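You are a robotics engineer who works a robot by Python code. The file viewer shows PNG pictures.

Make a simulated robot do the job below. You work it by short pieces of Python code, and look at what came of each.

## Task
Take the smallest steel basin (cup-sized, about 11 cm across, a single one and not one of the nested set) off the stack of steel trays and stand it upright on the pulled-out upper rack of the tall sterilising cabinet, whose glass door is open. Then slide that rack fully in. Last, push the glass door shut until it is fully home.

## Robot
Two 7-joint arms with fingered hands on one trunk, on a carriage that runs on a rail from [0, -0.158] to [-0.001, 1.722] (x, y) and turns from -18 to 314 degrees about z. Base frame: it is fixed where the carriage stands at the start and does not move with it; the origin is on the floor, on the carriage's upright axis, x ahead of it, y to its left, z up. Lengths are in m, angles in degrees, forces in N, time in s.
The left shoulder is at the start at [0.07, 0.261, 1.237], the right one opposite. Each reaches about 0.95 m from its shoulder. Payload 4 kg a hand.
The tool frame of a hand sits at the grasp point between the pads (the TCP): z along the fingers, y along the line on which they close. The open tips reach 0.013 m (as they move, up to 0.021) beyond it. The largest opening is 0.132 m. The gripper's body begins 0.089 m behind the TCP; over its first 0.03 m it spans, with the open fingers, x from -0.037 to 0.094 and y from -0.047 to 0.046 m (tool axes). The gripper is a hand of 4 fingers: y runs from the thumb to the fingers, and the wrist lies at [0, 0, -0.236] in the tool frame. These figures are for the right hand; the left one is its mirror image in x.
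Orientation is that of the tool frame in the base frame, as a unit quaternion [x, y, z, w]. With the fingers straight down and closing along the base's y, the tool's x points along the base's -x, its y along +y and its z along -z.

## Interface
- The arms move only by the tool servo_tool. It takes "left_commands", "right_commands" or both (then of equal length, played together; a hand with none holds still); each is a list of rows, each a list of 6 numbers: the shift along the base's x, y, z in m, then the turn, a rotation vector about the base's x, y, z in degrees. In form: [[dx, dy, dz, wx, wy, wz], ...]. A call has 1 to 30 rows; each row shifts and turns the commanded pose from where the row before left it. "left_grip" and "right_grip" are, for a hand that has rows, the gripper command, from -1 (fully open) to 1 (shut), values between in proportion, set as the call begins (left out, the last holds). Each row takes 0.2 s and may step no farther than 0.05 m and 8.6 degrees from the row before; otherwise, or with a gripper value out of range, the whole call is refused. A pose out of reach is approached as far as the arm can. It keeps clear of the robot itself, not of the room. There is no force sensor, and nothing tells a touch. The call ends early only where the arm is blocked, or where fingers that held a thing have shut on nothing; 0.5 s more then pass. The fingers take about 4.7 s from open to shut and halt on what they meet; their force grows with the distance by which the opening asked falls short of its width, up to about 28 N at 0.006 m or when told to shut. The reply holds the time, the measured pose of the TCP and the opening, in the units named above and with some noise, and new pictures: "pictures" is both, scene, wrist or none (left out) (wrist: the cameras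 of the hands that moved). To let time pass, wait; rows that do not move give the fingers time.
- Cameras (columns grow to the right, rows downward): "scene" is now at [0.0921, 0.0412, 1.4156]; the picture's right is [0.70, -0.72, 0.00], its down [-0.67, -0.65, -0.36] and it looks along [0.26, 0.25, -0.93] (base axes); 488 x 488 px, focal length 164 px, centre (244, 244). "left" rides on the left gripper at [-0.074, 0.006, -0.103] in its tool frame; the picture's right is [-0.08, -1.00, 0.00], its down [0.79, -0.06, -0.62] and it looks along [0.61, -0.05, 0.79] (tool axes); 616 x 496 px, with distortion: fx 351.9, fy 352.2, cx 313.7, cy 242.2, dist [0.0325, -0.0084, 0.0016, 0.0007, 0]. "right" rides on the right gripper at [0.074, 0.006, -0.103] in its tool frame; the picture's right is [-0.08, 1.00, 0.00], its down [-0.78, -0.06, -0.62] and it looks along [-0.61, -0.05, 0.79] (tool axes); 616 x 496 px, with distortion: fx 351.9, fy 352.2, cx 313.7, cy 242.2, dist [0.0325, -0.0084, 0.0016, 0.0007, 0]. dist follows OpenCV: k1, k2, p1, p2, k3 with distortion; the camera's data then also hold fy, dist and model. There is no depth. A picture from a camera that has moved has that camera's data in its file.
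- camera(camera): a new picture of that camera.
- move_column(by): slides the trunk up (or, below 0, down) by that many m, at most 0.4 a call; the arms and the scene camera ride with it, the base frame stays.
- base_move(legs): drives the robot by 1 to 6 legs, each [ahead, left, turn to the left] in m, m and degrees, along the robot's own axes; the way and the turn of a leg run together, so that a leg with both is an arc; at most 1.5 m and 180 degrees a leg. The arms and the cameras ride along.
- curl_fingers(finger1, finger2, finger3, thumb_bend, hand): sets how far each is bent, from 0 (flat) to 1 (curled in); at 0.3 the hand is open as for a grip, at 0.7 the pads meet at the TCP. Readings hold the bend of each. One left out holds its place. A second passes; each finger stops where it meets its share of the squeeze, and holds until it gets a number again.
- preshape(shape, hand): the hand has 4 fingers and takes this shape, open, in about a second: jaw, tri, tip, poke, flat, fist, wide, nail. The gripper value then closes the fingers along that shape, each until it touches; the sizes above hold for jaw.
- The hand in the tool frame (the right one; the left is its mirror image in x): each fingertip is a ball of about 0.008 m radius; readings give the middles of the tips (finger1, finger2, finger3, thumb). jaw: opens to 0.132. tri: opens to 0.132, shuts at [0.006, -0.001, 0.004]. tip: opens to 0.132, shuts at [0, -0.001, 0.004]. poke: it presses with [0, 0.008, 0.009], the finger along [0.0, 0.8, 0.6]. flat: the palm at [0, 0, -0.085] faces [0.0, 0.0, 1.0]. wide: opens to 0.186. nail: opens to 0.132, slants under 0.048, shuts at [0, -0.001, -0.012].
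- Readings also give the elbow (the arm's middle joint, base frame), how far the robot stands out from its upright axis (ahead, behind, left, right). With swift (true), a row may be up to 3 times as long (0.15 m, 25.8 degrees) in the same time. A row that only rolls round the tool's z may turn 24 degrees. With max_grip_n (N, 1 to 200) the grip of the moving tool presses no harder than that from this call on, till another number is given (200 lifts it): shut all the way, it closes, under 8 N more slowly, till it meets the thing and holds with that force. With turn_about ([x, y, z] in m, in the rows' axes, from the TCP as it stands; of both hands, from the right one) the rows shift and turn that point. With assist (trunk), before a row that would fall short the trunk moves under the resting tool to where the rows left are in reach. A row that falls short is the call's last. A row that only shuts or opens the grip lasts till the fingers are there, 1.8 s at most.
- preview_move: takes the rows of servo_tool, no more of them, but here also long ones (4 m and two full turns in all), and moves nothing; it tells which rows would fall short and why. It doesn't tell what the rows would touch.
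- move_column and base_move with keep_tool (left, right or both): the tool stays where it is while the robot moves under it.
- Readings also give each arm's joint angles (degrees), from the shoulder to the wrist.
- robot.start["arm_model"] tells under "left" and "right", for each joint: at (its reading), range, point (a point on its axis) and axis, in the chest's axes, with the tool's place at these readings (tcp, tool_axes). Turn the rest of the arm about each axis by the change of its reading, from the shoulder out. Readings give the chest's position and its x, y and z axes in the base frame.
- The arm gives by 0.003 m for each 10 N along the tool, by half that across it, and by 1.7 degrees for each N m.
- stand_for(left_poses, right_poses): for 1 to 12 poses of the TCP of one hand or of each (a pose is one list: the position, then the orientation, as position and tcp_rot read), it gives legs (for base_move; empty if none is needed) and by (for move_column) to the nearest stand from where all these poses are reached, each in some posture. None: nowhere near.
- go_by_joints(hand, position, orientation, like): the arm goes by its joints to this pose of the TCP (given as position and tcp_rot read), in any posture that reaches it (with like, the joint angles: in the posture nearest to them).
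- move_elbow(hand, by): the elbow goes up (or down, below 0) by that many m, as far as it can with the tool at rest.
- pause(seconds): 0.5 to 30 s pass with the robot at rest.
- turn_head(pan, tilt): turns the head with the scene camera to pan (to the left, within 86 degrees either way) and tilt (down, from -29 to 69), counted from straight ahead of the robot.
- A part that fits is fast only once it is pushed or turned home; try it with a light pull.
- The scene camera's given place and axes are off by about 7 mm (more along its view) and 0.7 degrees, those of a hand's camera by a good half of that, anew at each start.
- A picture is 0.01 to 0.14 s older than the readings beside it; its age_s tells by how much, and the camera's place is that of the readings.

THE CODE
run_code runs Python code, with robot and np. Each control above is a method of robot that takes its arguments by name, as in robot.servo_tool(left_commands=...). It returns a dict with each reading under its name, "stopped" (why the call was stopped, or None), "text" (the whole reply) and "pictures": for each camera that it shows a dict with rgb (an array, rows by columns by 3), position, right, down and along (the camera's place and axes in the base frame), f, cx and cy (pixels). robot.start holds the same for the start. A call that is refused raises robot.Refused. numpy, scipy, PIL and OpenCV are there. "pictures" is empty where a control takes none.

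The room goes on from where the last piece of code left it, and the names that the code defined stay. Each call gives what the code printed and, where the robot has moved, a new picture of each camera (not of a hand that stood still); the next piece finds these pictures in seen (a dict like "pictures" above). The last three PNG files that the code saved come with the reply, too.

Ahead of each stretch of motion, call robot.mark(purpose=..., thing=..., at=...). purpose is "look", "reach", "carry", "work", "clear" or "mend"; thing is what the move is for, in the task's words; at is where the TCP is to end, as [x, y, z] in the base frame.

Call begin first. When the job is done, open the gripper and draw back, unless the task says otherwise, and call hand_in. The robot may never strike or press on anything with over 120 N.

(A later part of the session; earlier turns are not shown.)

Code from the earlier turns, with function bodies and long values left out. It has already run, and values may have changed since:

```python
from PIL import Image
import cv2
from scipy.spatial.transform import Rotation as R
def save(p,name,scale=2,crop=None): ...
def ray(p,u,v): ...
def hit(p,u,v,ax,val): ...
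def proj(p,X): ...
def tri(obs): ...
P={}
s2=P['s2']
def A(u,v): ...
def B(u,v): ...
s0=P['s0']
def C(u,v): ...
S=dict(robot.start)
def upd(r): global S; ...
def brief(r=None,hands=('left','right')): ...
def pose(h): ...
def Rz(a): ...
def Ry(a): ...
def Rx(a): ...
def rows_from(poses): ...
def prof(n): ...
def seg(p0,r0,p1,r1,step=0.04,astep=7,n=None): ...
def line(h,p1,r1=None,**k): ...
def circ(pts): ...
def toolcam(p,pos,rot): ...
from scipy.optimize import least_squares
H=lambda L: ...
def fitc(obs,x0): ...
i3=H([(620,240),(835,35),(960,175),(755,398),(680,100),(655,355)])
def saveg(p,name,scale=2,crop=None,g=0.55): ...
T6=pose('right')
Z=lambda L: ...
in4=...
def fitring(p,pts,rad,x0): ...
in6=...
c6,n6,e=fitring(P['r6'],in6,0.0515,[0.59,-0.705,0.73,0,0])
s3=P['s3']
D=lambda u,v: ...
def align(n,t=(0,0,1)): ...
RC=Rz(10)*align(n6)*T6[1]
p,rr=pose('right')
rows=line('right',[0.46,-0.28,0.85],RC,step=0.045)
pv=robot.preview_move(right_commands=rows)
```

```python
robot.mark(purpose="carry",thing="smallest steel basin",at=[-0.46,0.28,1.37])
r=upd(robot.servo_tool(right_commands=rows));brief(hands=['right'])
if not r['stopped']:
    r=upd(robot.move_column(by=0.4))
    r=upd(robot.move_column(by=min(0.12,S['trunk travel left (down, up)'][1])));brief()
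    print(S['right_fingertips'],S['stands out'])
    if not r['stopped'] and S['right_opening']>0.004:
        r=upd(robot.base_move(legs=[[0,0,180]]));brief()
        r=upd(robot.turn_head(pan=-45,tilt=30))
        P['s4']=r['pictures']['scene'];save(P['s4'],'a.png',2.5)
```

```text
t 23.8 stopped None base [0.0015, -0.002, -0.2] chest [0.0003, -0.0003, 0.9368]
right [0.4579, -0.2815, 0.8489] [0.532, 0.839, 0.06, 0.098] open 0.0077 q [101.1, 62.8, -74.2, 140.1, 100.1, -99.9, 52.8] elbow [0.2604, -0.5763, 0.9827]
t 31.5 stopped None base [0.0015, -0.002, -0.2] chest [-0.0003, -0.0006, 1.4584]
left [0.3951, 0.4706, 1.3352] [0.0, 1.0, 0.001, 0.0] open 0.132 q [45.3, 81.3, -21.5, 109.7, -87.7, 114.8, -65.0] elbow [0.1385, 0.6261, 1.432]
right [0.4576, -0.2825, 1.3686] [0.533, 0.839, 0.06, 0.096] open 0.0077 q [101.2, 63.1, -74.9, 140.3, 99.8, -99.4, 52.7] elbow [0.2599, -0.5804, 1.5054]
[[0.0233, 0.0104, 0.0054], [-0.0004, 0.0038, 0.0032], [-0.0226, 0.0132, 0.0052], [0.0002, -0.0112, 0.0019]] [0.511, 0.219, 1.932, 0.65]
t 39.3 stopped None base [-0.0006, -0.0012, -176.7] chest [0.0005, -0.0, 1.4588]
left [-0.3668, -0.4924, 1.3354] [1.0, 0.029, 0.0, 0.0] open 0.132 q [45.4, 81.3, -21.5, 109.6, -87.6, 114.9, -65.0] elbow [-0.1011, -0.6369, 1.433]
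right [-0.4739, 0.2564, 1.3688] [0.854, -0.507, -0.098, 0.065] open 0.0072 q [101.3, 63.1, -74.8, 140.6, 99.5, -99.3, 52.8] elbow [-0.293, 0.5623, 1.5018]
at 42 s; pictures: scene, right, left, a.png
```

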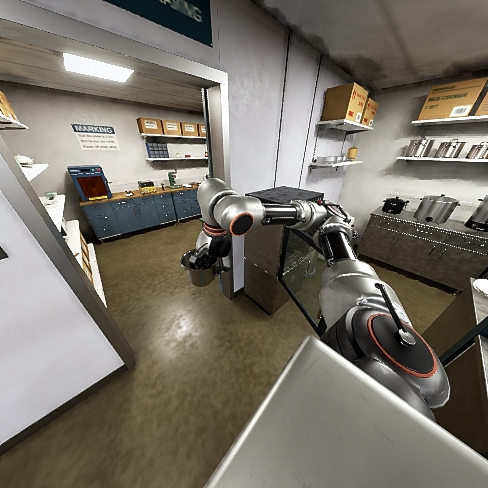

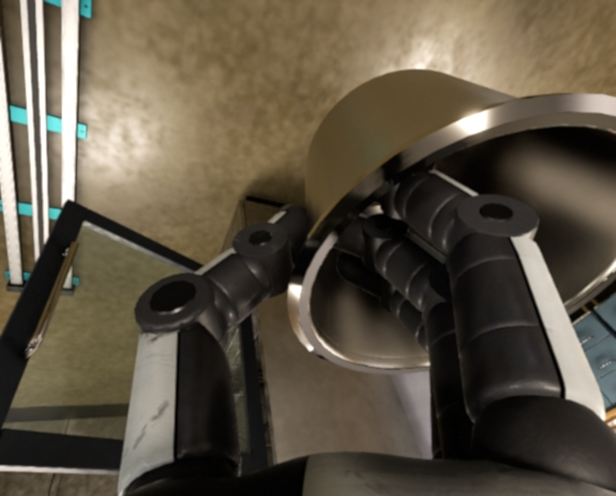

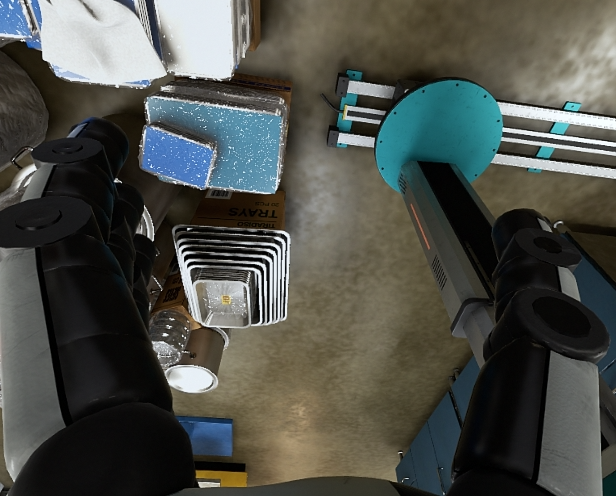

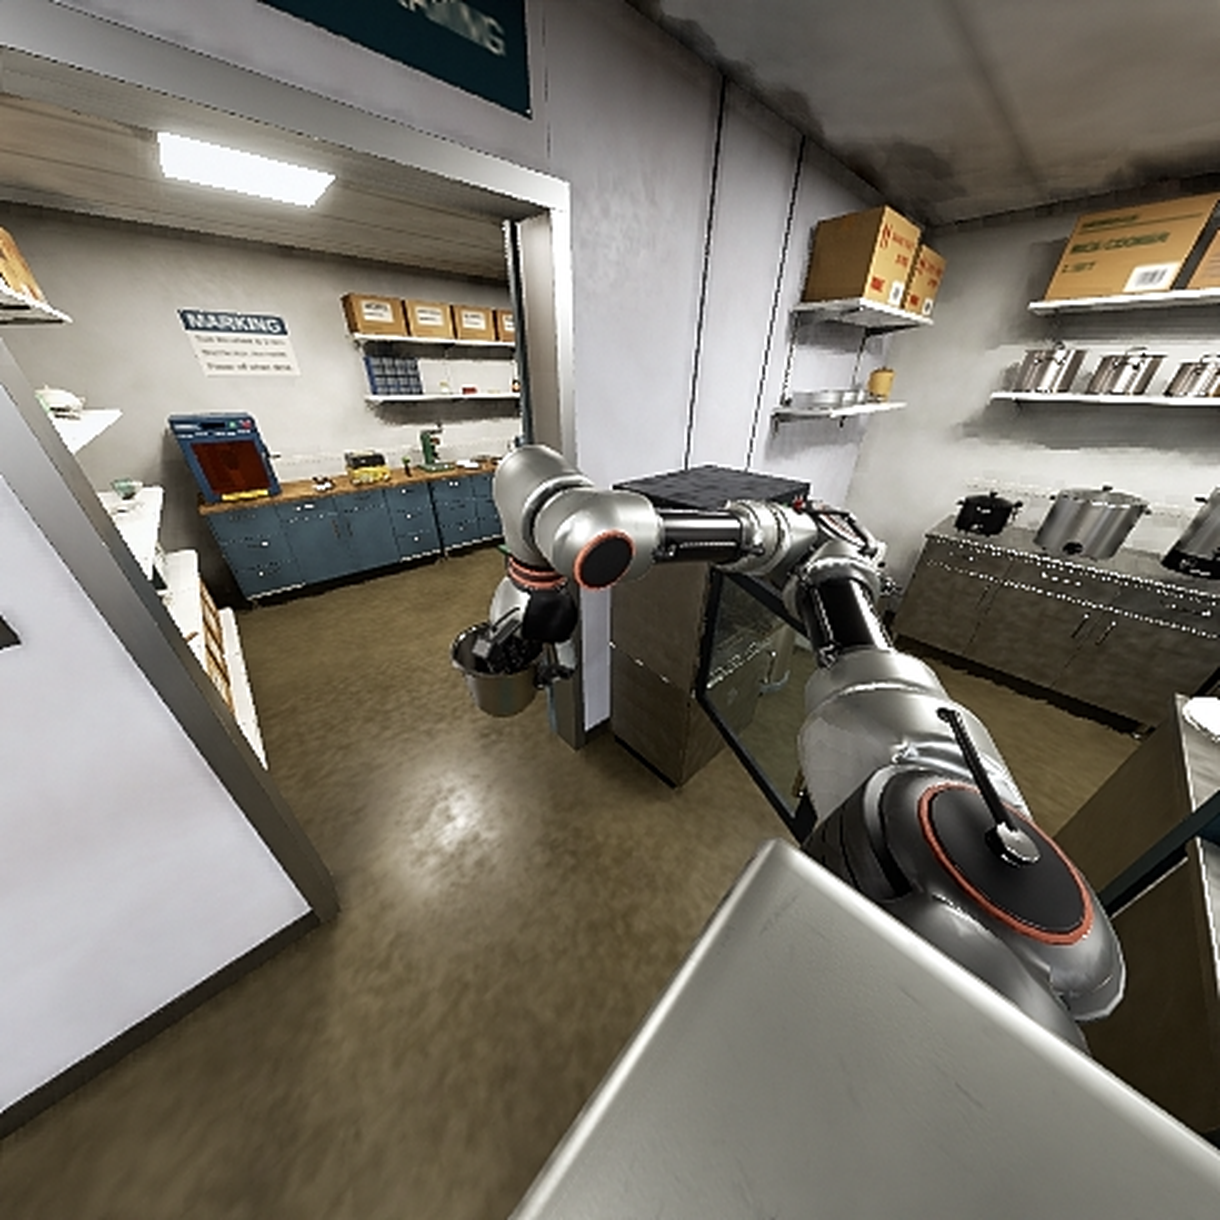

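```python
P['r7']=seen['right'];P['l7']=seen['left']
def leg(dy,turn=0):
    h=np.radians(S['robot x, y, heading'][2]);return [float(dy*np.sin(h)),float(dy*np.cos(h)),turn]
robot.mark(purpose="carry",thing="smallest steel basin",at=[-0.474,1.506,1.369])
r=upd(robot.base_move(legs=[leg(1.25)]));brief()
P['s5']=r['pictures']['scene']
r=upd(robot.turn_head(pan=-10,tilt=35))
P['s6']=r['pictures']['scene'];save(P['s5'],'a.png',2.5);save(P['s6'],'b.png',2.5)
```

```text
t 48.3 stopped None base [-0.0016, 1.2372, -177.7] chest [-0.0, 1.2356, 1.4583]
left [-0.3784, 0.7508, 1.3357] [1.0, 0.02, -0.001, -0.001] open 0.132 q [45.4, 81.3, -21.5, 109.6, -87.6, 114.9, -65.0] elbow [-0.1125, 0.6044, 1.4294]
right [-0.4693, 1.5012, 1.3684] [0.849, -0.516, -0.1, 0.063] open 0.0072 q [101.3, 63.1, -74.8, 140.6, 99.5, -99.3, 52.8] elbow [-0.2853, 1.8046, 1.5093]
at 50 s; pictures: scene, right, left, a.png, b.png
```

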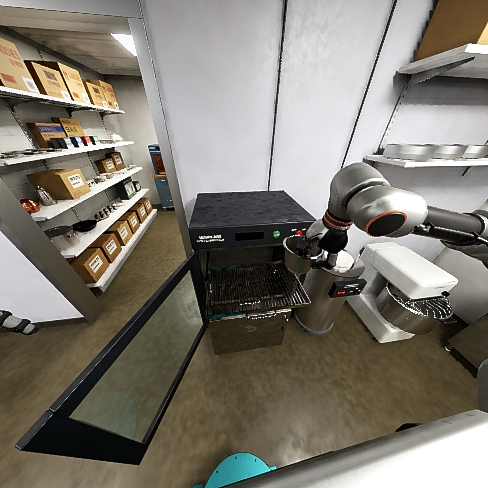

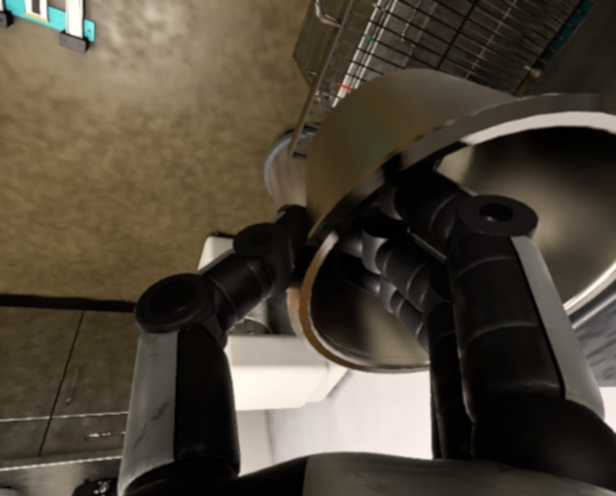

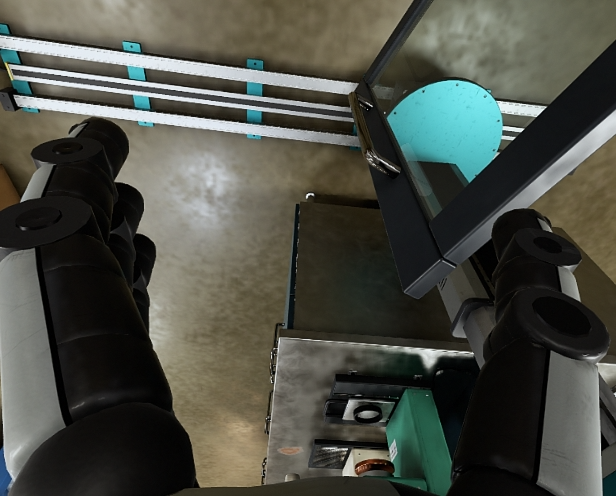

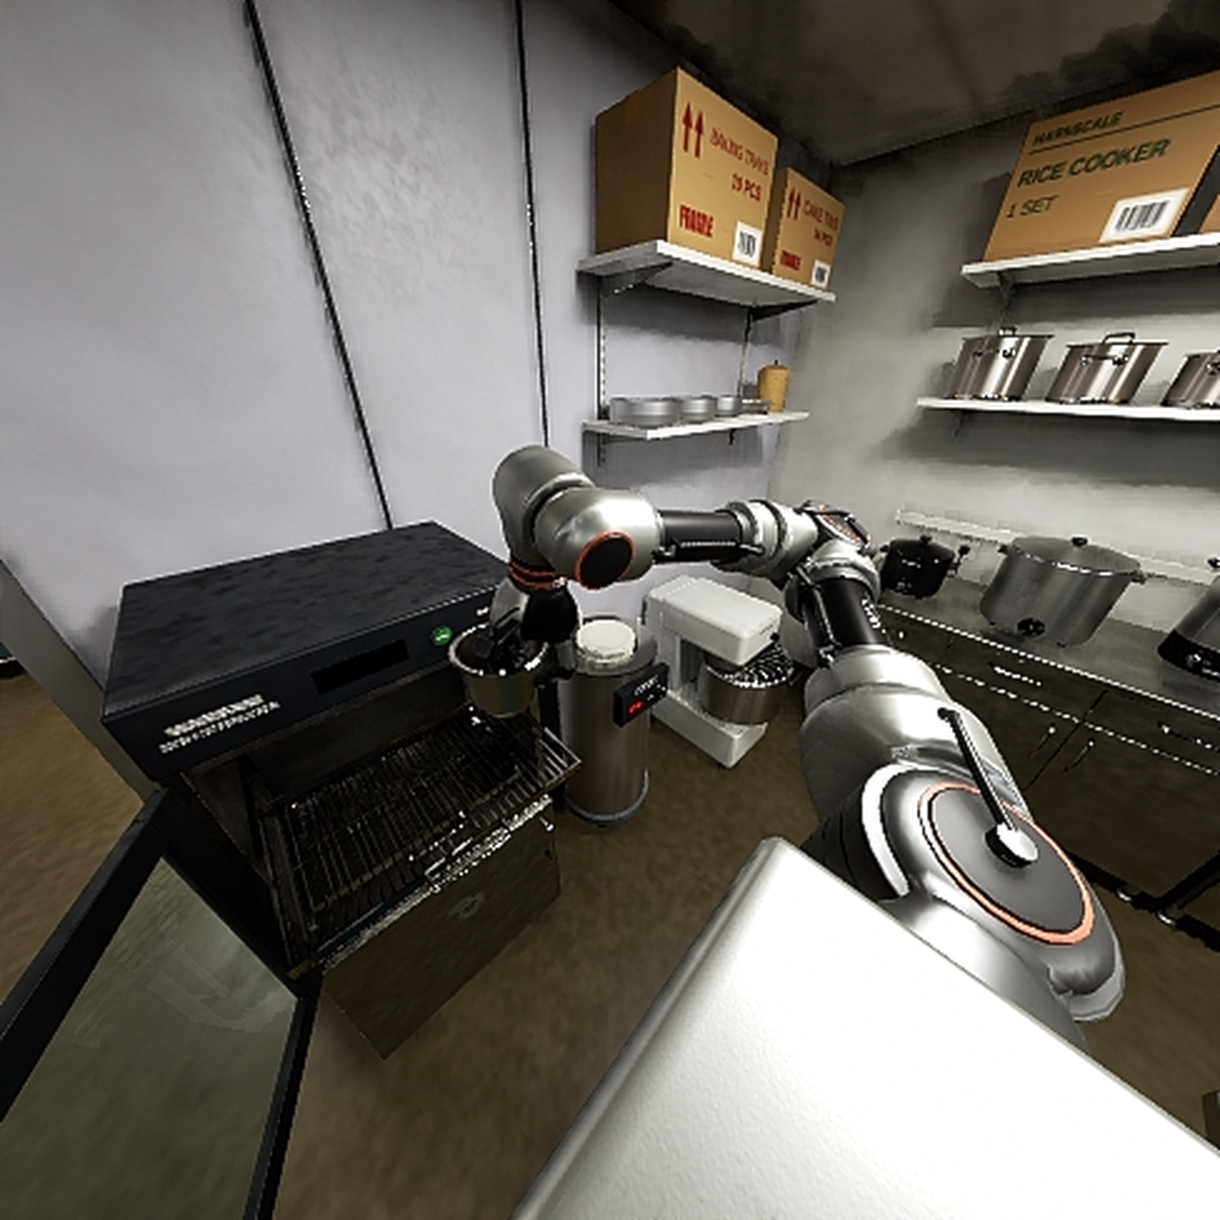

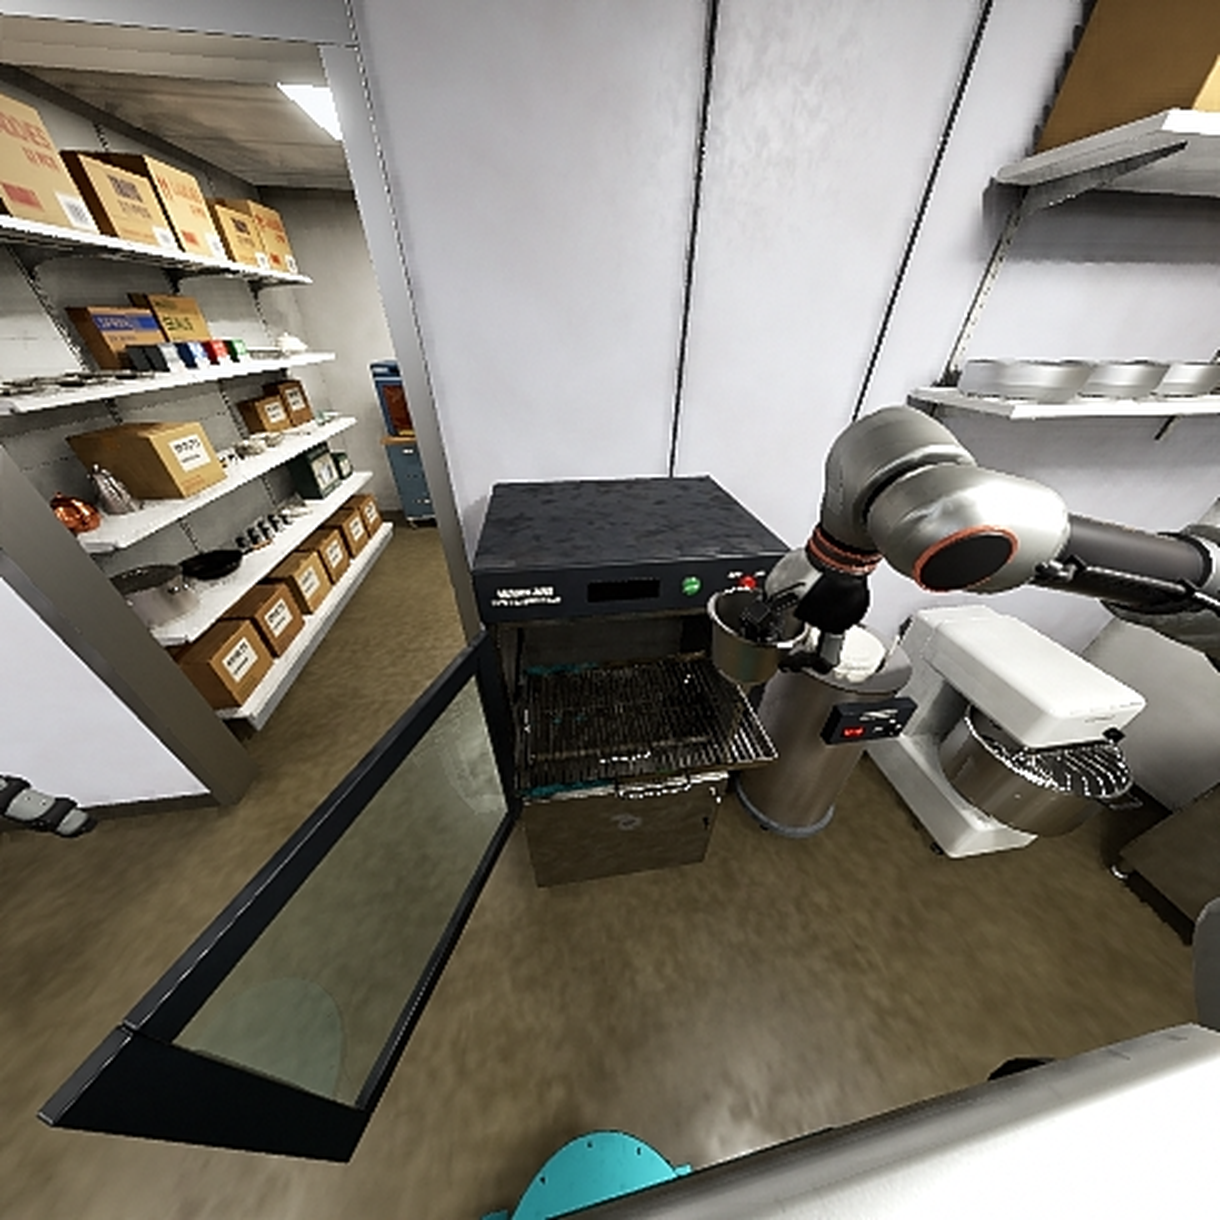

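```python
def avg(cam,n=5):
    ps=[robot.camera(camera=cam)['pictures'][cam] for _ in range(n)]
    q=dict(ps[0]);q['rgb']=np.mean([np.asarray(p['rgb'],float) for p in ps],0)
    for k in('position','right','down','along'): q[k]=np.mean([p[k] for p in ps],0)
    return q
P['r8']=avg('right');P['l8']=avg('left',2);P['s6']=avg('scene')
T8=pose('right')
saveg(P['s6'],'a.png',8,(180,210,330,360))
saveg(P['r8'],'b.png',4,(270,0,616,200))
saveg(P['s5'],'c.png',6,(35,240,245,430))
```

```text
at 50 s; pictures: a.png, b.png, c.png
```

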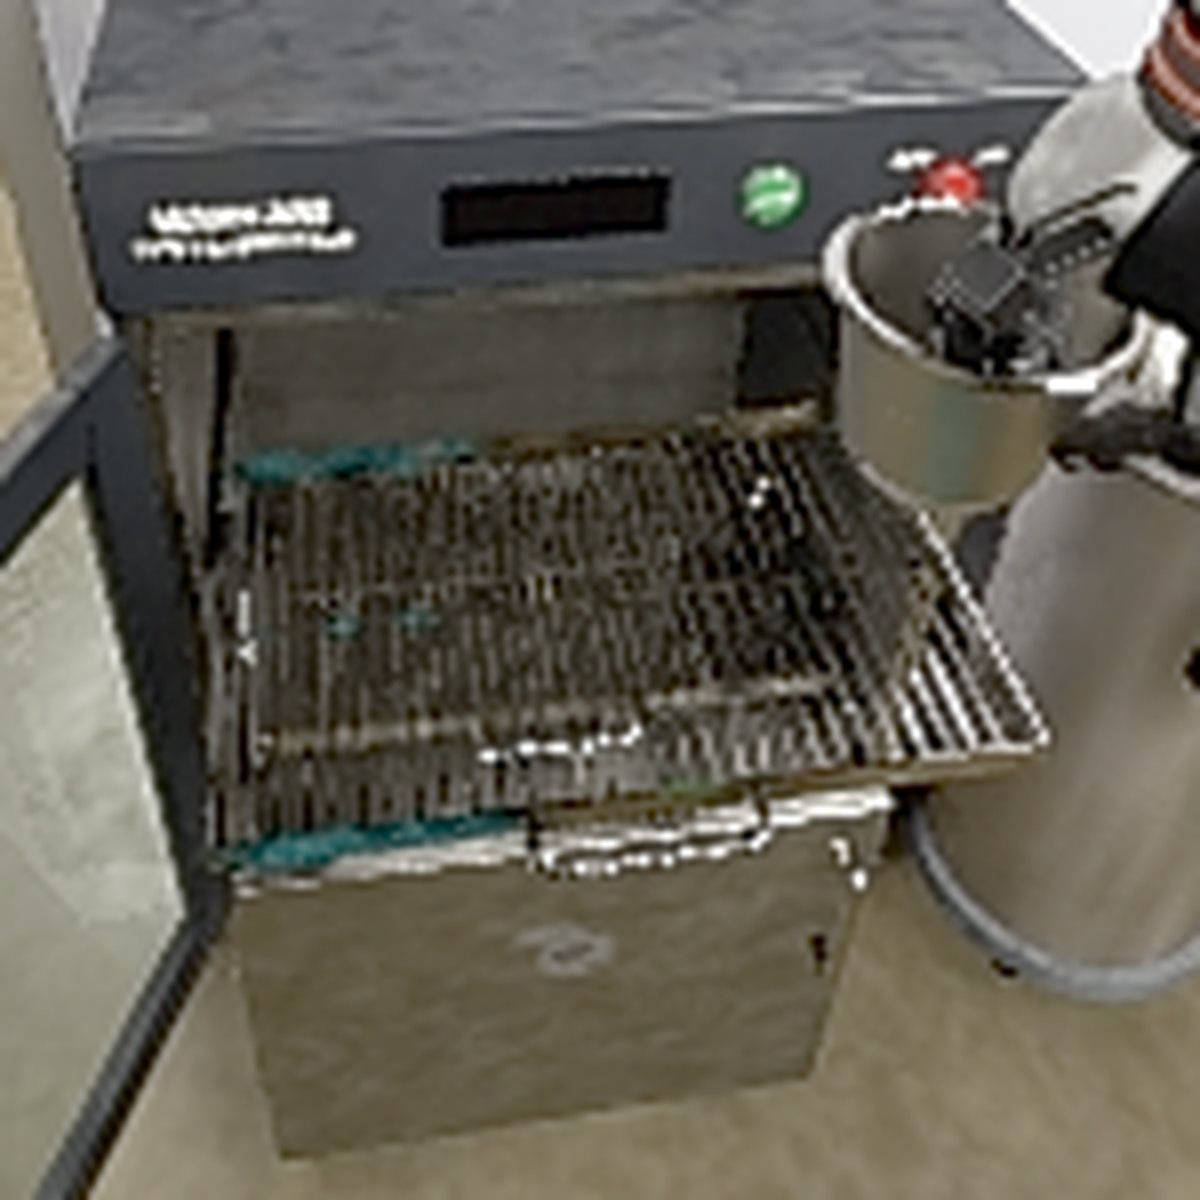

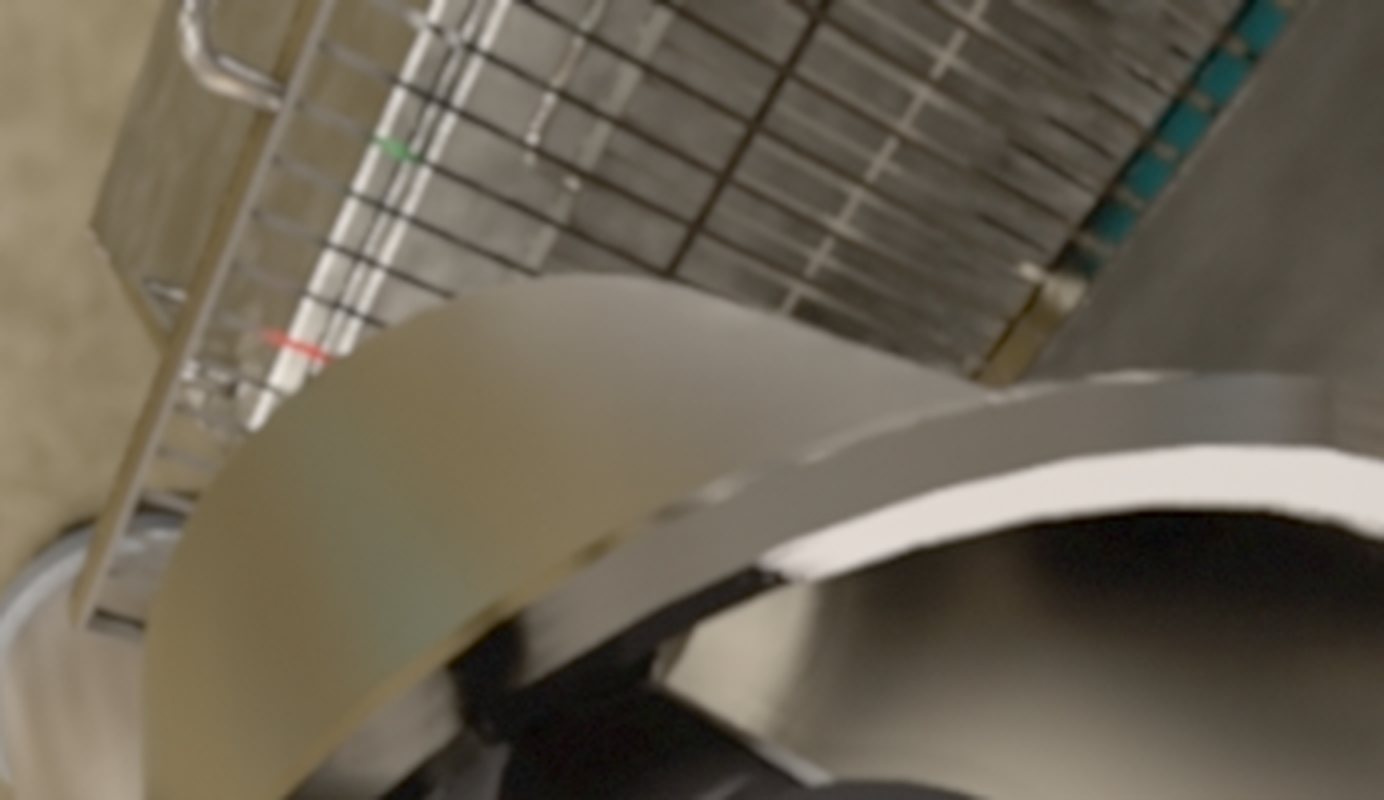

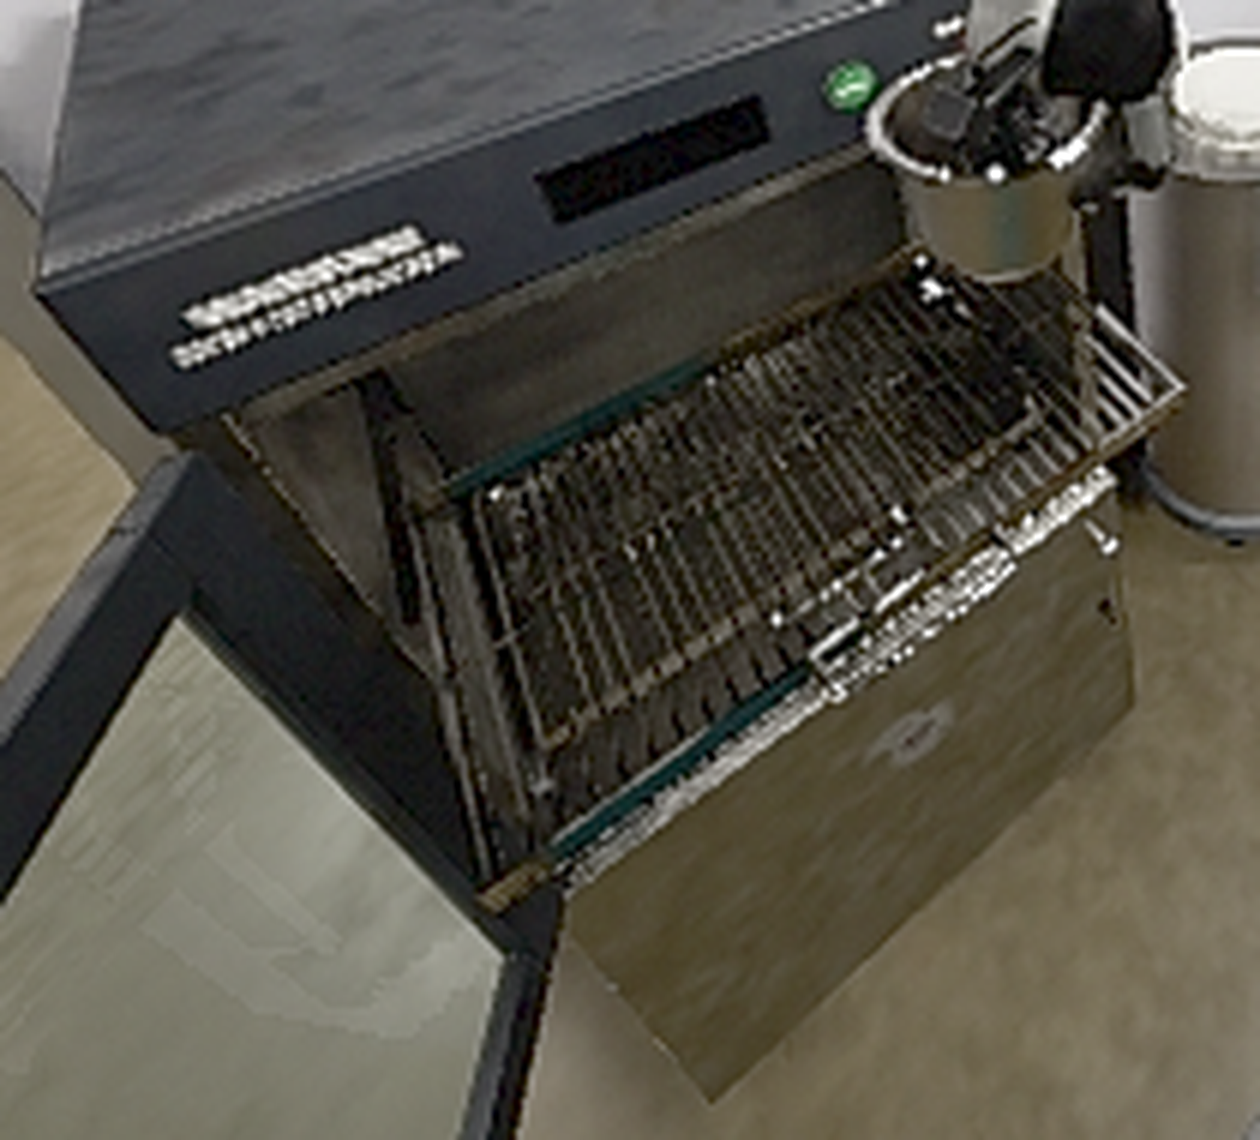

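```python
s6=P['s6'];r8=P['r8'];s5=P['s5']
E=lambda u,v:(180+u/8,210+v/8)
F=lambda u,v:(270+u/4,v/4)
Gg=lambda u,v:(35+u/6,240+v/6)
print('rack FR top',tri([(s6,*E(1045,742)),(r8,*F(82,630))]),tri([(s6,*E(1045,742)),(r8,*F(82,630)),(s5,*Gg(1183,385))]))
print('handle R root',tri([(s6,*E(757,797)),(r8,*F(275,97))]))
print('handle R corner',tri([(s6,*E(763,845)),(r8,*F(200,68))]))
print('cab bottom R',tri([(s6,*E(812,1078)),(r8,*F(90,225))]))
print('lower handle R',tri([(s6,*E(637,735)),(r8,*F(533,155))]))
print('cab top L',tri([(s6,*E(72,152)),(s2,*A(420,160)),(s3,*D(148,103)),(s5,*Gg(38,287))]))
print('green',tri([(s6,*E(772,195)),(s2,*A(640,155)),(s3,*D(468,212)),(s5,*Gg(851,86))]))
print('hinge top',tri([(s6,*E(108,340)),(s2,*A(460,262)),(s3,*D(203,255))]))
for z in (0.92,0.94,0.96):
    print(z,'FL',hit(s6,*E(212,850),2,z),'FR',hit(s6,*E(1045,742),2,z),'BL',hit(s6,*E(240,458),2,z),'BR',hit(s6,*E(810,405),2,z),'hL',hit(s6,*E(540,868),2,z-.01),'hR',hit(s6,*E(763,845),2,z-.01))
    print('   r8 front',hit(r8,*F(82,630),2,z),hit(r8,*F(328,5),2,z),'mid',hit(r8,*F(675,270),2,z-.02),hit(r8,*F(825,5),2,z-.02),'back',hit(r8,*F(1300,5),2,z),hit(r8,*F(1030,370),2,z))
print('door tip', tri([(P['l8'],406,294),(s2,*A(868,315)),(s3,*D(740,255)),(s6,38/2.5,1113/2.5)]))
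saveg(r8,'a.png',3,(216,40,616,400))
```

```text
rack FR top (array([-0.5966,  1.6542,  0.9739]), [0.0068, 0.0068]) (array([-0.5932,  1.651 ,  0.9837]), [0.0084, 0.0056, 0.0038])
handle R root (array([-0.6047,  1.472 ,  0.9363]), [0.0047, 0.0047])
handle R corner (array([-0.5846,  1.4741,  0.914 ]), [0.0064, 0.0064])
cab bottom R (array([-0.7914,  1.6931,  0.0581]), [0.0077, 0.0077])
lower handle R (array([-0.8608,  1.4672,  0.6425]), [0.0063, 0.0063])
cab top L (array([-0.7832,  1.0995,  1.3396]), [0.0049, 0.0028, 0.0019, 0.0029])
green (array([-0.7792,  1.4913,  1.2843]), [0.0063, 0.0046, 0.0042, 0.0047])
hinge top (array([-0.7737,  1.0955,  1.2202]), [0.0053, 0.0024, 0.0029])
0.92 FL [-0.6284  1.1256  0.92  ] FR [-0.6317  1.6771  0.92  ] BL [-0.9859  1.1309  0.92  ] BR [-0.9868  1.631   0.92  ] hL [-0.5948  1.3277  0.91  ] hR [-0.591   1.4703  0.91  ]
   r8 front [-0.6148  1.6864  0.92  ] [-0.6126  1.4467  0.92  ] mid [-0.8012  1.4731  0.9   ] [-0.7989  1.378   0.9   ] back [-0.9731  1.3082  0.92  ] [-0.9772  1.4488  0.92  ]
0.94 FL [-0.6157  1.1289  0.94  ] FR [-0.619   1.6659  0.94  ] BL [-0.9639  1.134   0.94  ] BR [-0.9647  1.621   0.94  ] hL [-0.5832  1.3257  0.93  ] hR [-0.5795  1.4646  0.93  ]
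   r8 front [-0.6075  1.6771  0.94  ] [-0.6054  1.4462  0.94  ] mid [-0.7876  1.4717  0.92  ] [-0.7854  1.38    0.92  ] back [-0.9527  1.3128  0.94  ] [-0.9566  1.4482  0.94  ]
0.96 FL [-0.6031  1.1321  0.96  ] FR [-0.6062  1.6547  0.96  ] BL [-0.9418  1.1371  0.96  ] BR [-0.9427  1.611   0.96  ] hL [-0.5716  1.3237  0.95  ] hR [-0.5679  1.4589  0.95  ]
   r8 front [-0.6003  1.6678  0.96  ] [-0.5983  1.4457  0.96  ] mid [-0.7739  1.4702  0.94  ] [-0.7718  1.3819  0.94  ] back [-0.9322  1.3174  0.96  ] [-0.9359  1.4477  0.96  ]
door tip (array([-0.2292,  0.8544,  1.2209]), [0.0039, 0.0067, 0.0069, 0.0061])
at 50 s; pictures: a.png
```

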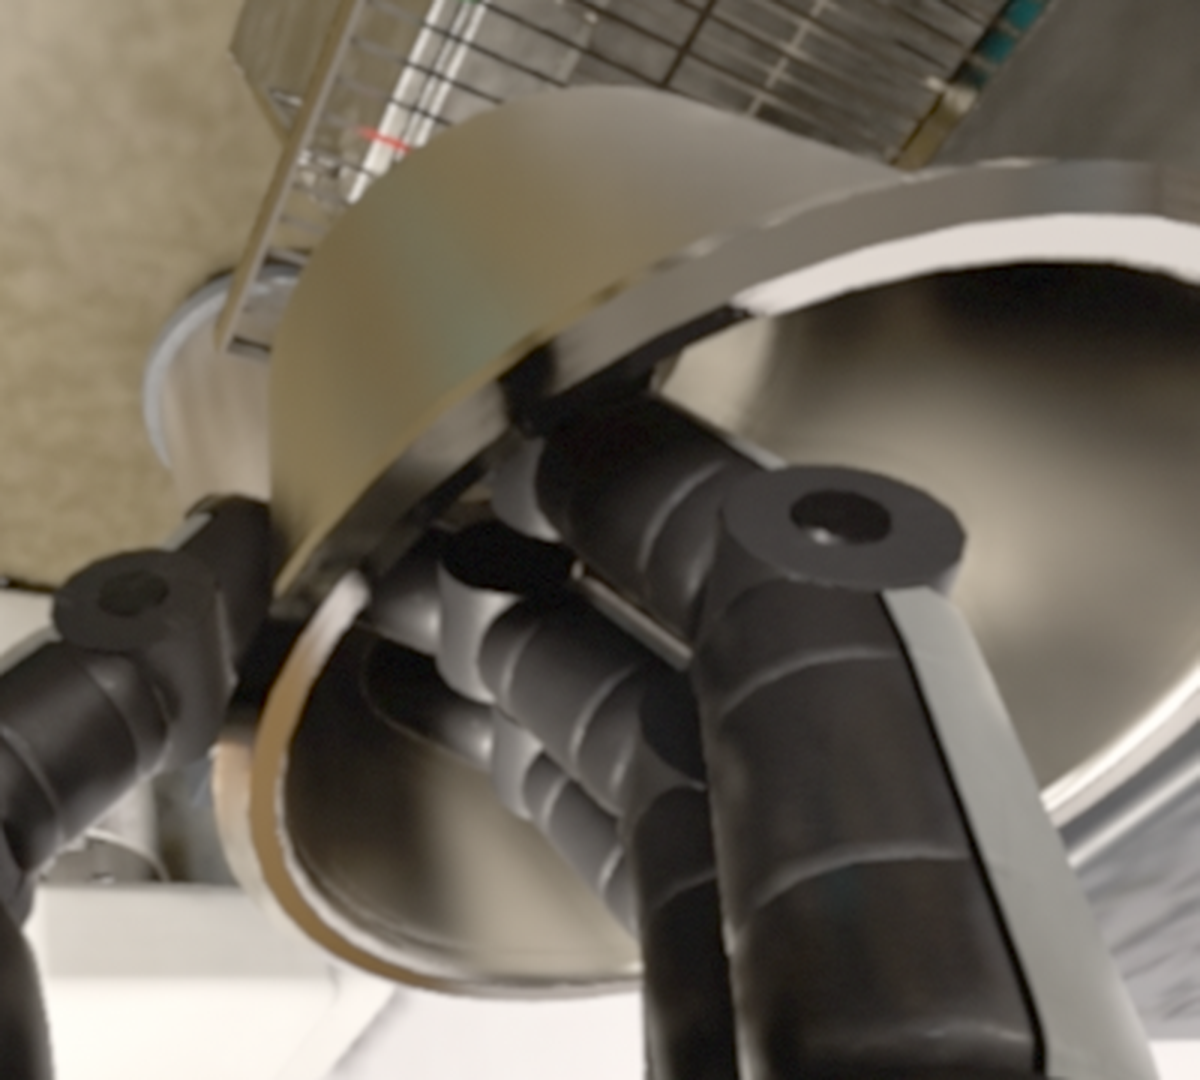

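```python
in8=Z([(287,790),(310,690),(365,605),(760,316),(920,275),(1070,260),(1195,280),(320,895),(430,960),(540,978),(635,970),(1042,793),(1130,725),(1195,660)])
c8,n8,e=fitring(r8,in8,0.0515,list(T8[0]+T8[1].apply([-0.009,0.05,-0.02]))+[0,0]);print(c8,n8,e,np.degrees(np.arccos(n8[2])))
ct=T8[1].inv().apply(c8-T8[0]);nt=T8[1].inv().apply(n8);print('tool',ct,nt)
HB=0.097
RP=align(n8)*T8[1]
bt=ct-nt*HB
tgt=np.array([-0.70,1.475,0.995])-RP.apply(bt);print(tgt)
rows=line('right',tgt,RP,step=0.04)
pv=robot.preview_move(right_commands=rows);print(len(rows),pv['text'])
if 'every row is in reach' in pv['text'] and e<3:
    robot.mark(purpose="carry",thing="smallest steel basin",at=[float(tgt[0]),float(tgt[1]),float(tgt[2]-0.06)])
    r=upd(robot.servo_tool(right_commands=rows));brief(hands=['right'])
    P['r9']=avg('right');P['s7']=avg('scene',3);T9=pose('right')
    saveg(P['r9'],'a.png',2);saveg(P['s7'],'b.png',8,(180,210,330,360));saveg(P['r9'],'c.png',3,(216,40,616,400))
```

```text
[-0.5117  1.4866  1.4013] [0.0222 0.0157 0.9996] 0.8621694284854419 1.5589477571619013
tool [-0.0087  0.0496 -0.022 ] [-0.1086  0.1835 -0.977 ]
[-0.6578  1.4905  1.0605]
11 every row is in reach
right fingertips at the last pose, as now bent (base frame): [[-0.656, 1.465, 1.056], [-0.66, 1.489, 1.058], [-0.678, 1.506, 1.06], [-0.647, 1.496, 1.056]]
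t 52.2 stopped None base [-0.0016, 1.2375, -177.7] chest [-0.001, 1.238, 1.4583]
right [-0.6569, 1.4904, 1.0607] [0.851, -0.514, -0.093, 0.052] open 0.0073 q [72.2, 43.9, -94.2, 99.5, 62.7, -70.6, 35.9] elbow [-0.3625, 1.7223, 1.3677]
at 52 s; pictures: scene, right, a.png, b.png, c.png
```

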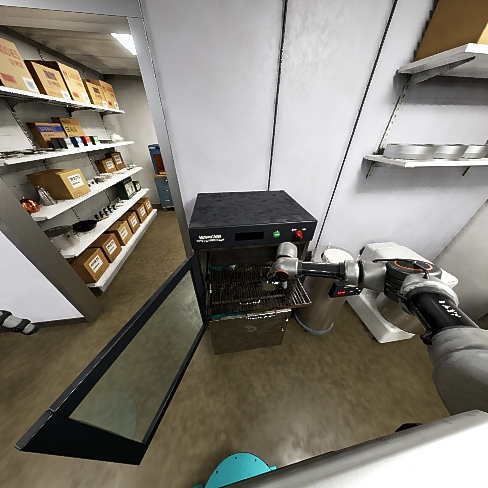

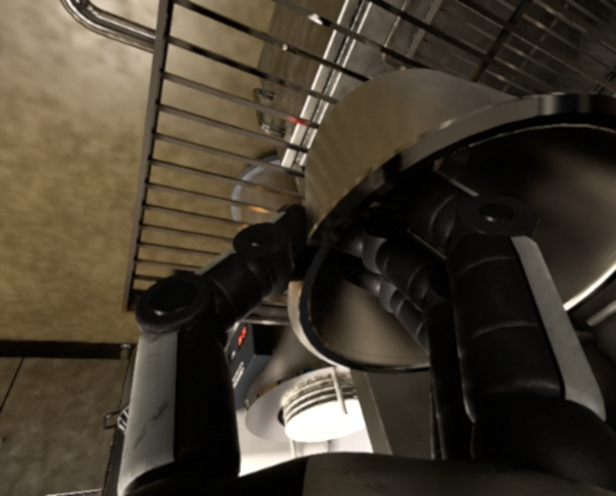

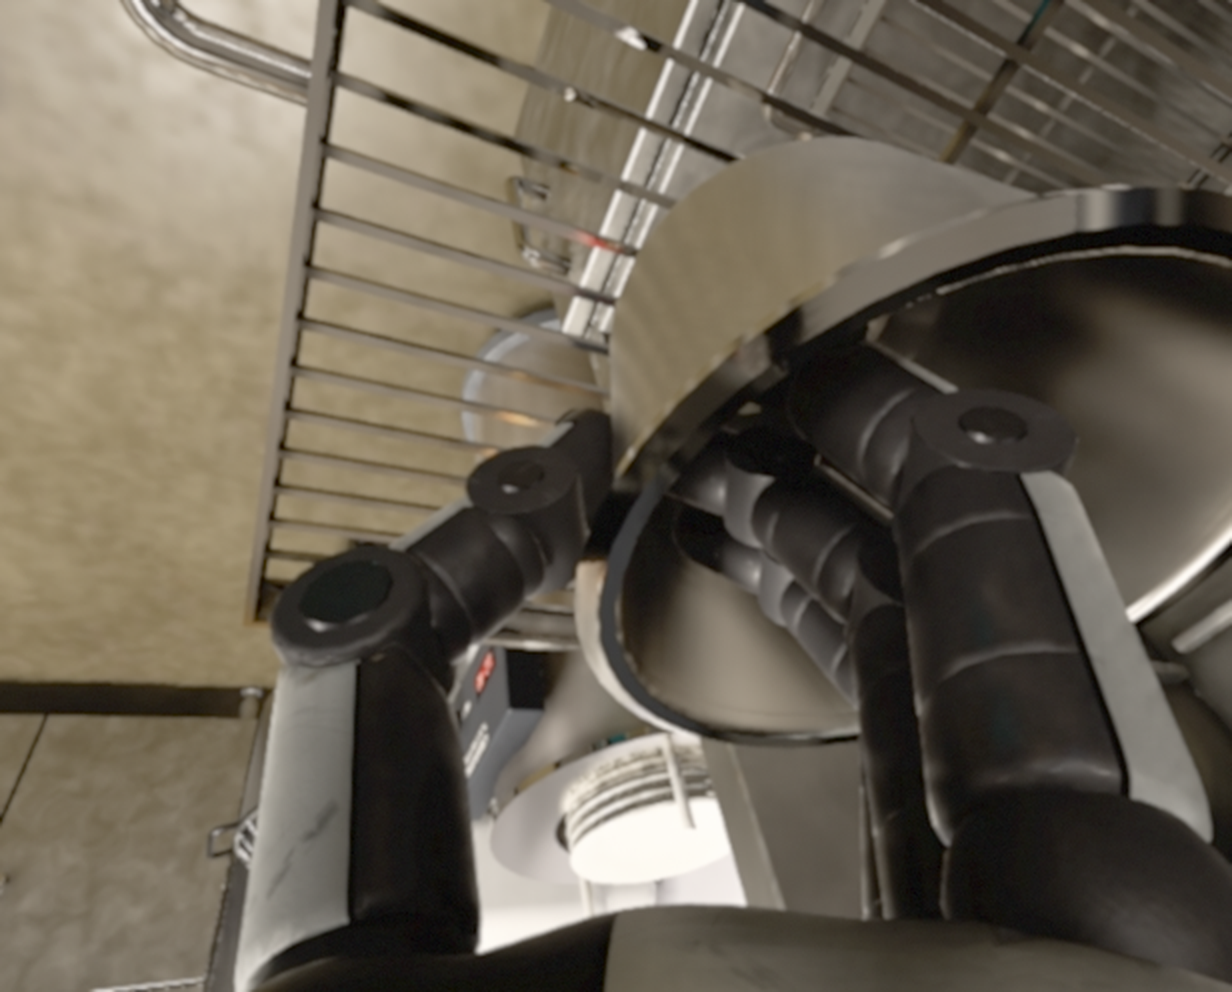

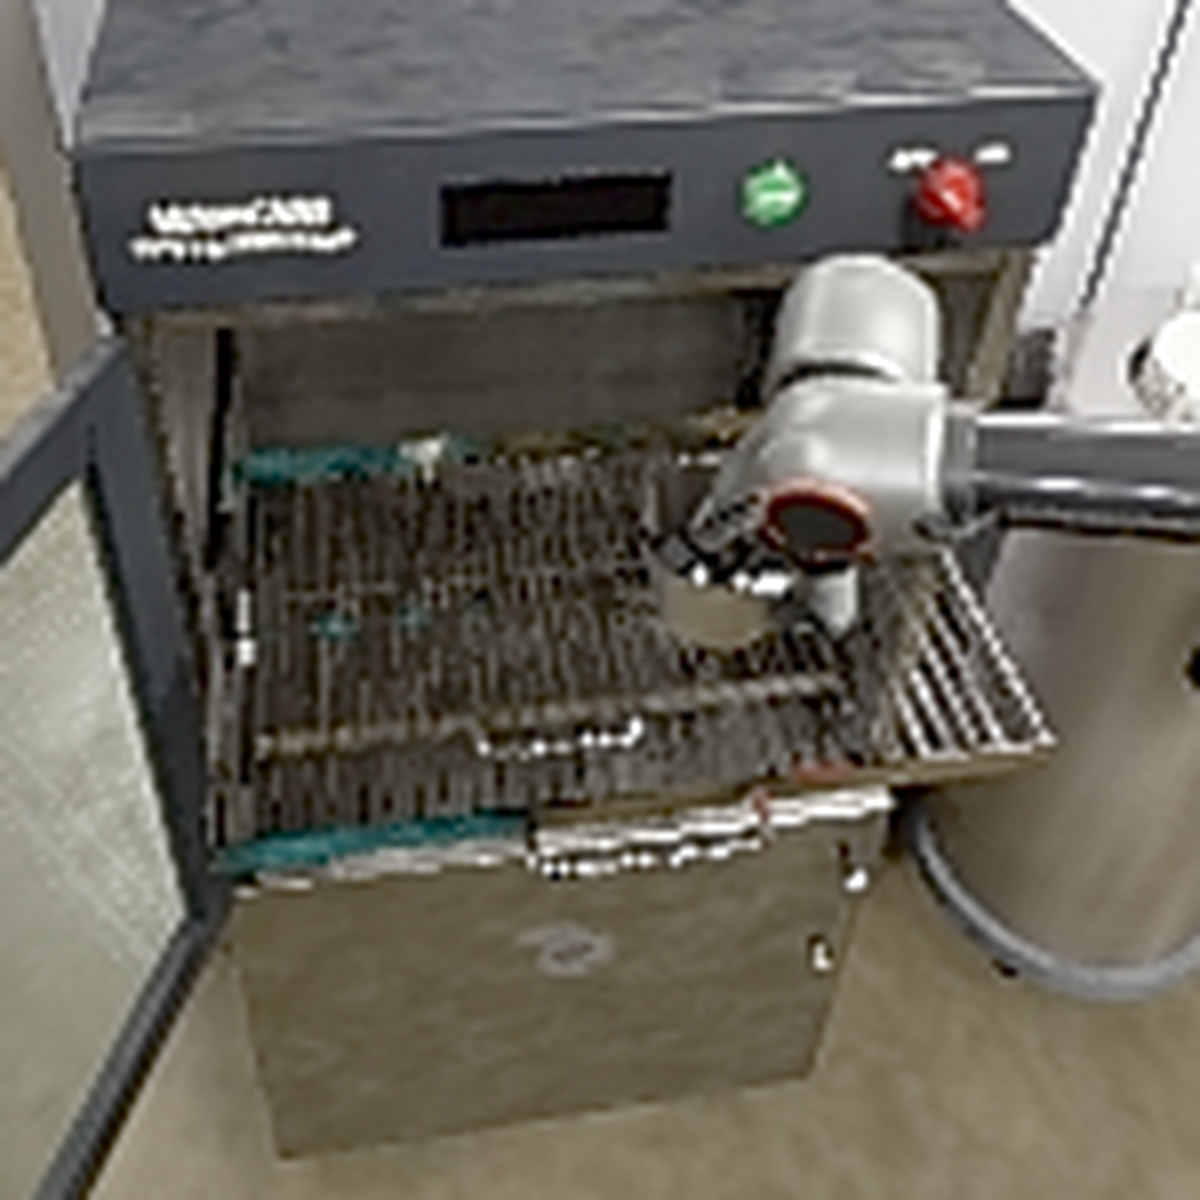

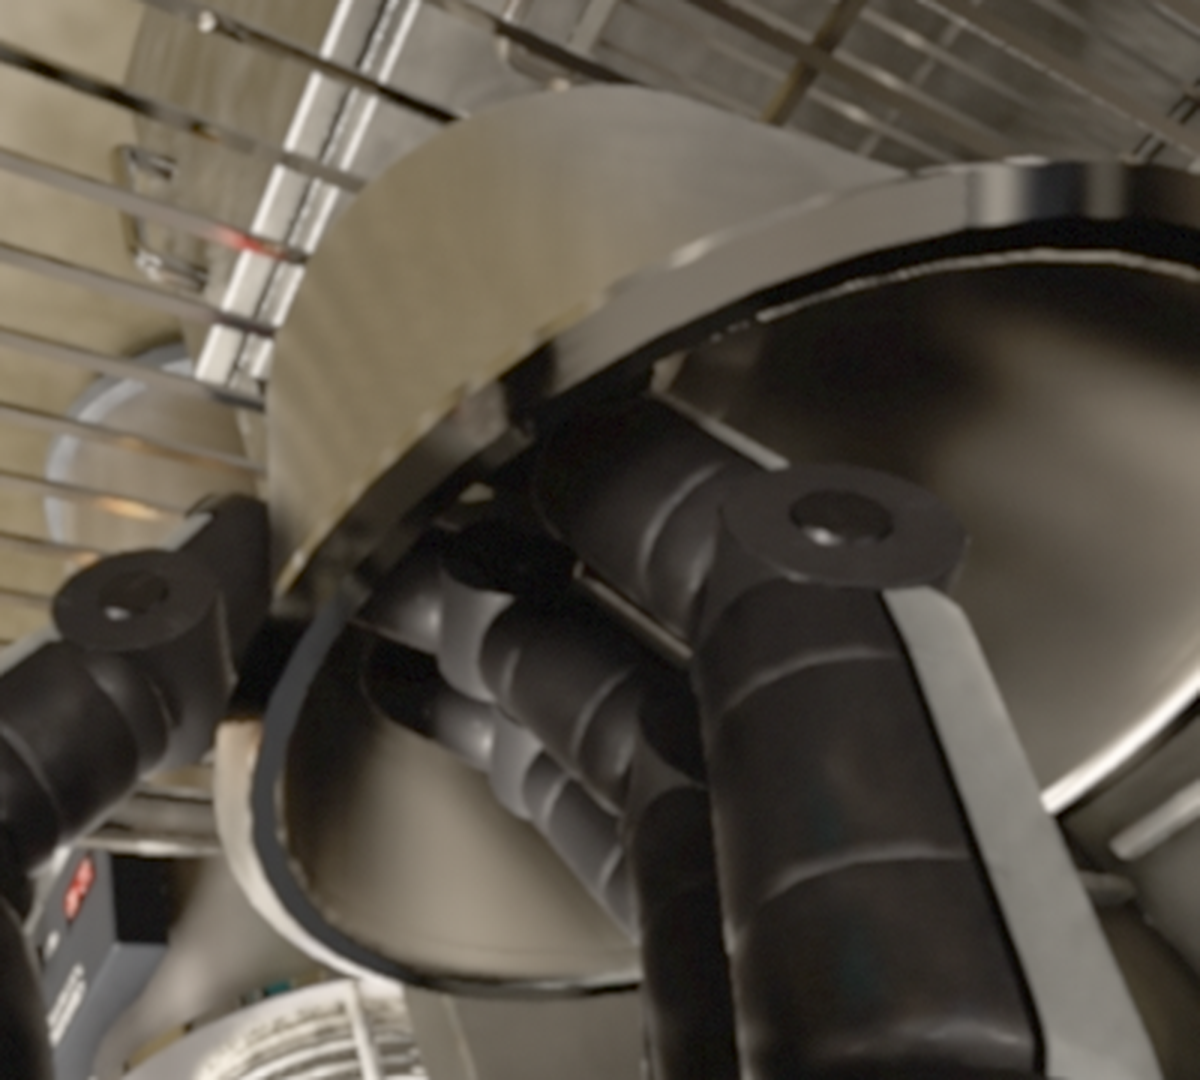

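```python
r9=P['r9']
print('corner',tri([(r8,*F(82,630)),(r9,253/2,623/2)]))
print('handle root',tri([(r8,*F(270,95)),(r9,310/2,80/2)]))
print('handle corner',tri([(r8,*F(205,68)),(r9,172/2,30/2)]))
w9a=H([(350,2),(337,80),(326,150),(316,213),(307,270),(299,322),(292,370),(286,412),(281,452),(276,489),(272,523)])
w9b=H([(735,157),(672,205),(632,252),(612,300),(605,348)])
w8a=[F(*x) for x in [(325,42),(298,103),(278,160),(258,213),(240,265)]]
w8b=[F(*x) for x in [(580,92),(548,143),(520,197),(500,257),(440,292)]]
for z in (0.91,0.92,0.93,0.94):
    print(z)
    print(' r9 y',np.array([hit(r9,*uv,2,z)[1] for uv in w9a]),np.array([hit(r9,*uv,2,z)[1] for uv in w9b]))
    print(' r8 y',np.array([hit(r8,*uv,2,z)[1] for uv in w8a]),np.array([hit(r8,*uv,2,z)[1] for uv in w8b]))
    print(' mid x',hit(r9,950/2,158/2,2,z-.003),hit(r9,1047/2,5/2,2,z-.003),hit(r8,*F(675,270),2,z-.003),hit(r8,*F(825,5),2,z-.003))
def ortho(p,z,x0=-0.85,x1=-0.55,y0=1.36,y1=1.70,res=0.0005):
    xs=np.arange(x0,x1,res);ys=np.arange(y0,y1,res)
    X,Y=np.meshgrid(xs,ys);uv=proj(p,np.c_[X.ravel(),Y.ravel(),np.full(X.size,z)]).reshape(*X.shape,2).astype(np.float32)-0.5
    im=cv2.remap(np.asarray(p['rgb'],np.float32),uv[...,0],uv[...,1],cv2.INTER_CUBIC)
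    return (255*(np.clip(im,0,255)/255)**0.6).astype(np.uint8)
Image.fromarray(np.hstack([ortho(r8,0.925),ortho(r9,0.925)])).save('a.png')
```

```text
corner (array([-0.597 ,  1.6625,  0.9733]), [0.0016, 0.0016])
handle root (array([-0.592 ,  1.4748,  0.9601]), [0.0012, 0.0012])
handle corner (array([-0.5667,  1.4745,  0.9663]), [0.0002, 0.0002])
0.91
 r9 y [1.4672 1.4877 1.5083 1.5291 1.55   1.571  1.5923 1.6127 1.6338 1.655
 1.6761] [1.4643 1.4866 1.5073 1.5276 1.5484]
 r8 y [1.4567 1.4763 1.4948 1.5129 1.5313] [1.4354 1.4535 1.4727 1.4935 1.5129]
 mid x [-0.8018  1.437   0.907 ] [-0.7997  1.3873  0.907 ] [-0.7964  1.4726  0.907 ] [-0.7942  1.3787  0.907 ]
0.92
 r9 y [1.4652 1.4849 1.5047 1.5246 1.5447 1.5648 1.5853 1.6048 1.625  1.6454
 1.6656] [1.4625 1.4839 1.5037 1.5232 1.5431]
 r8 y [1.4563 1.4755 1.4937 1.5115 1.5295] [1.4353 1.4531 1.472  1.4924 1.5114]
 mid x [-0.7939  1.4363  0.917 ] [-0.7919  1.3887  0.917 ] [-0.7896  1.4719  0.917 ] [-0.7874  1.3797  0.917 ]
0.93
 r9 y [1.4633 1.4822 1.5011 1.5202 1.5393 1.5586 1.5782 1.5969 1.6163 1.6358
 1.6552] [1.4607 1.4812 1.5002 1.5188 1.5379]
 r8 y [1.4558 1.4747 1.4925 1.51   1.5278] [1.4353 1.4528 1.4713 1.4913 1.51  ]
 mid x [-0.7861  1.4356  0.927 ] [-0.7842  1.39    0.927 ] [-0.7828  1.4712  0.927 ] [-0.7806  1.3806  0.927 ]
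0.94
 r9 y [1.4614 1.4794 1.4975 1.5157 1.534  1.5525 1.5712 1.5891 1.6076 1.6262
 1.6447] [1.4589 1.4784 1.4966 1.5144 1.5326]
 r8 y [1.4554 1.474  1.4914 1.5086 1.526 ] [1.4352 1.4524 1.4706 1.4902 1.5085]
 mid x [-0.7783  1.4349  0.937 ] [-0.7765  1.3913  0.937 ] [-0.776   1.4705  0.937 ] [-0.7739  1.3816  0.937 ]
at 52 s; pictures: a.png
```

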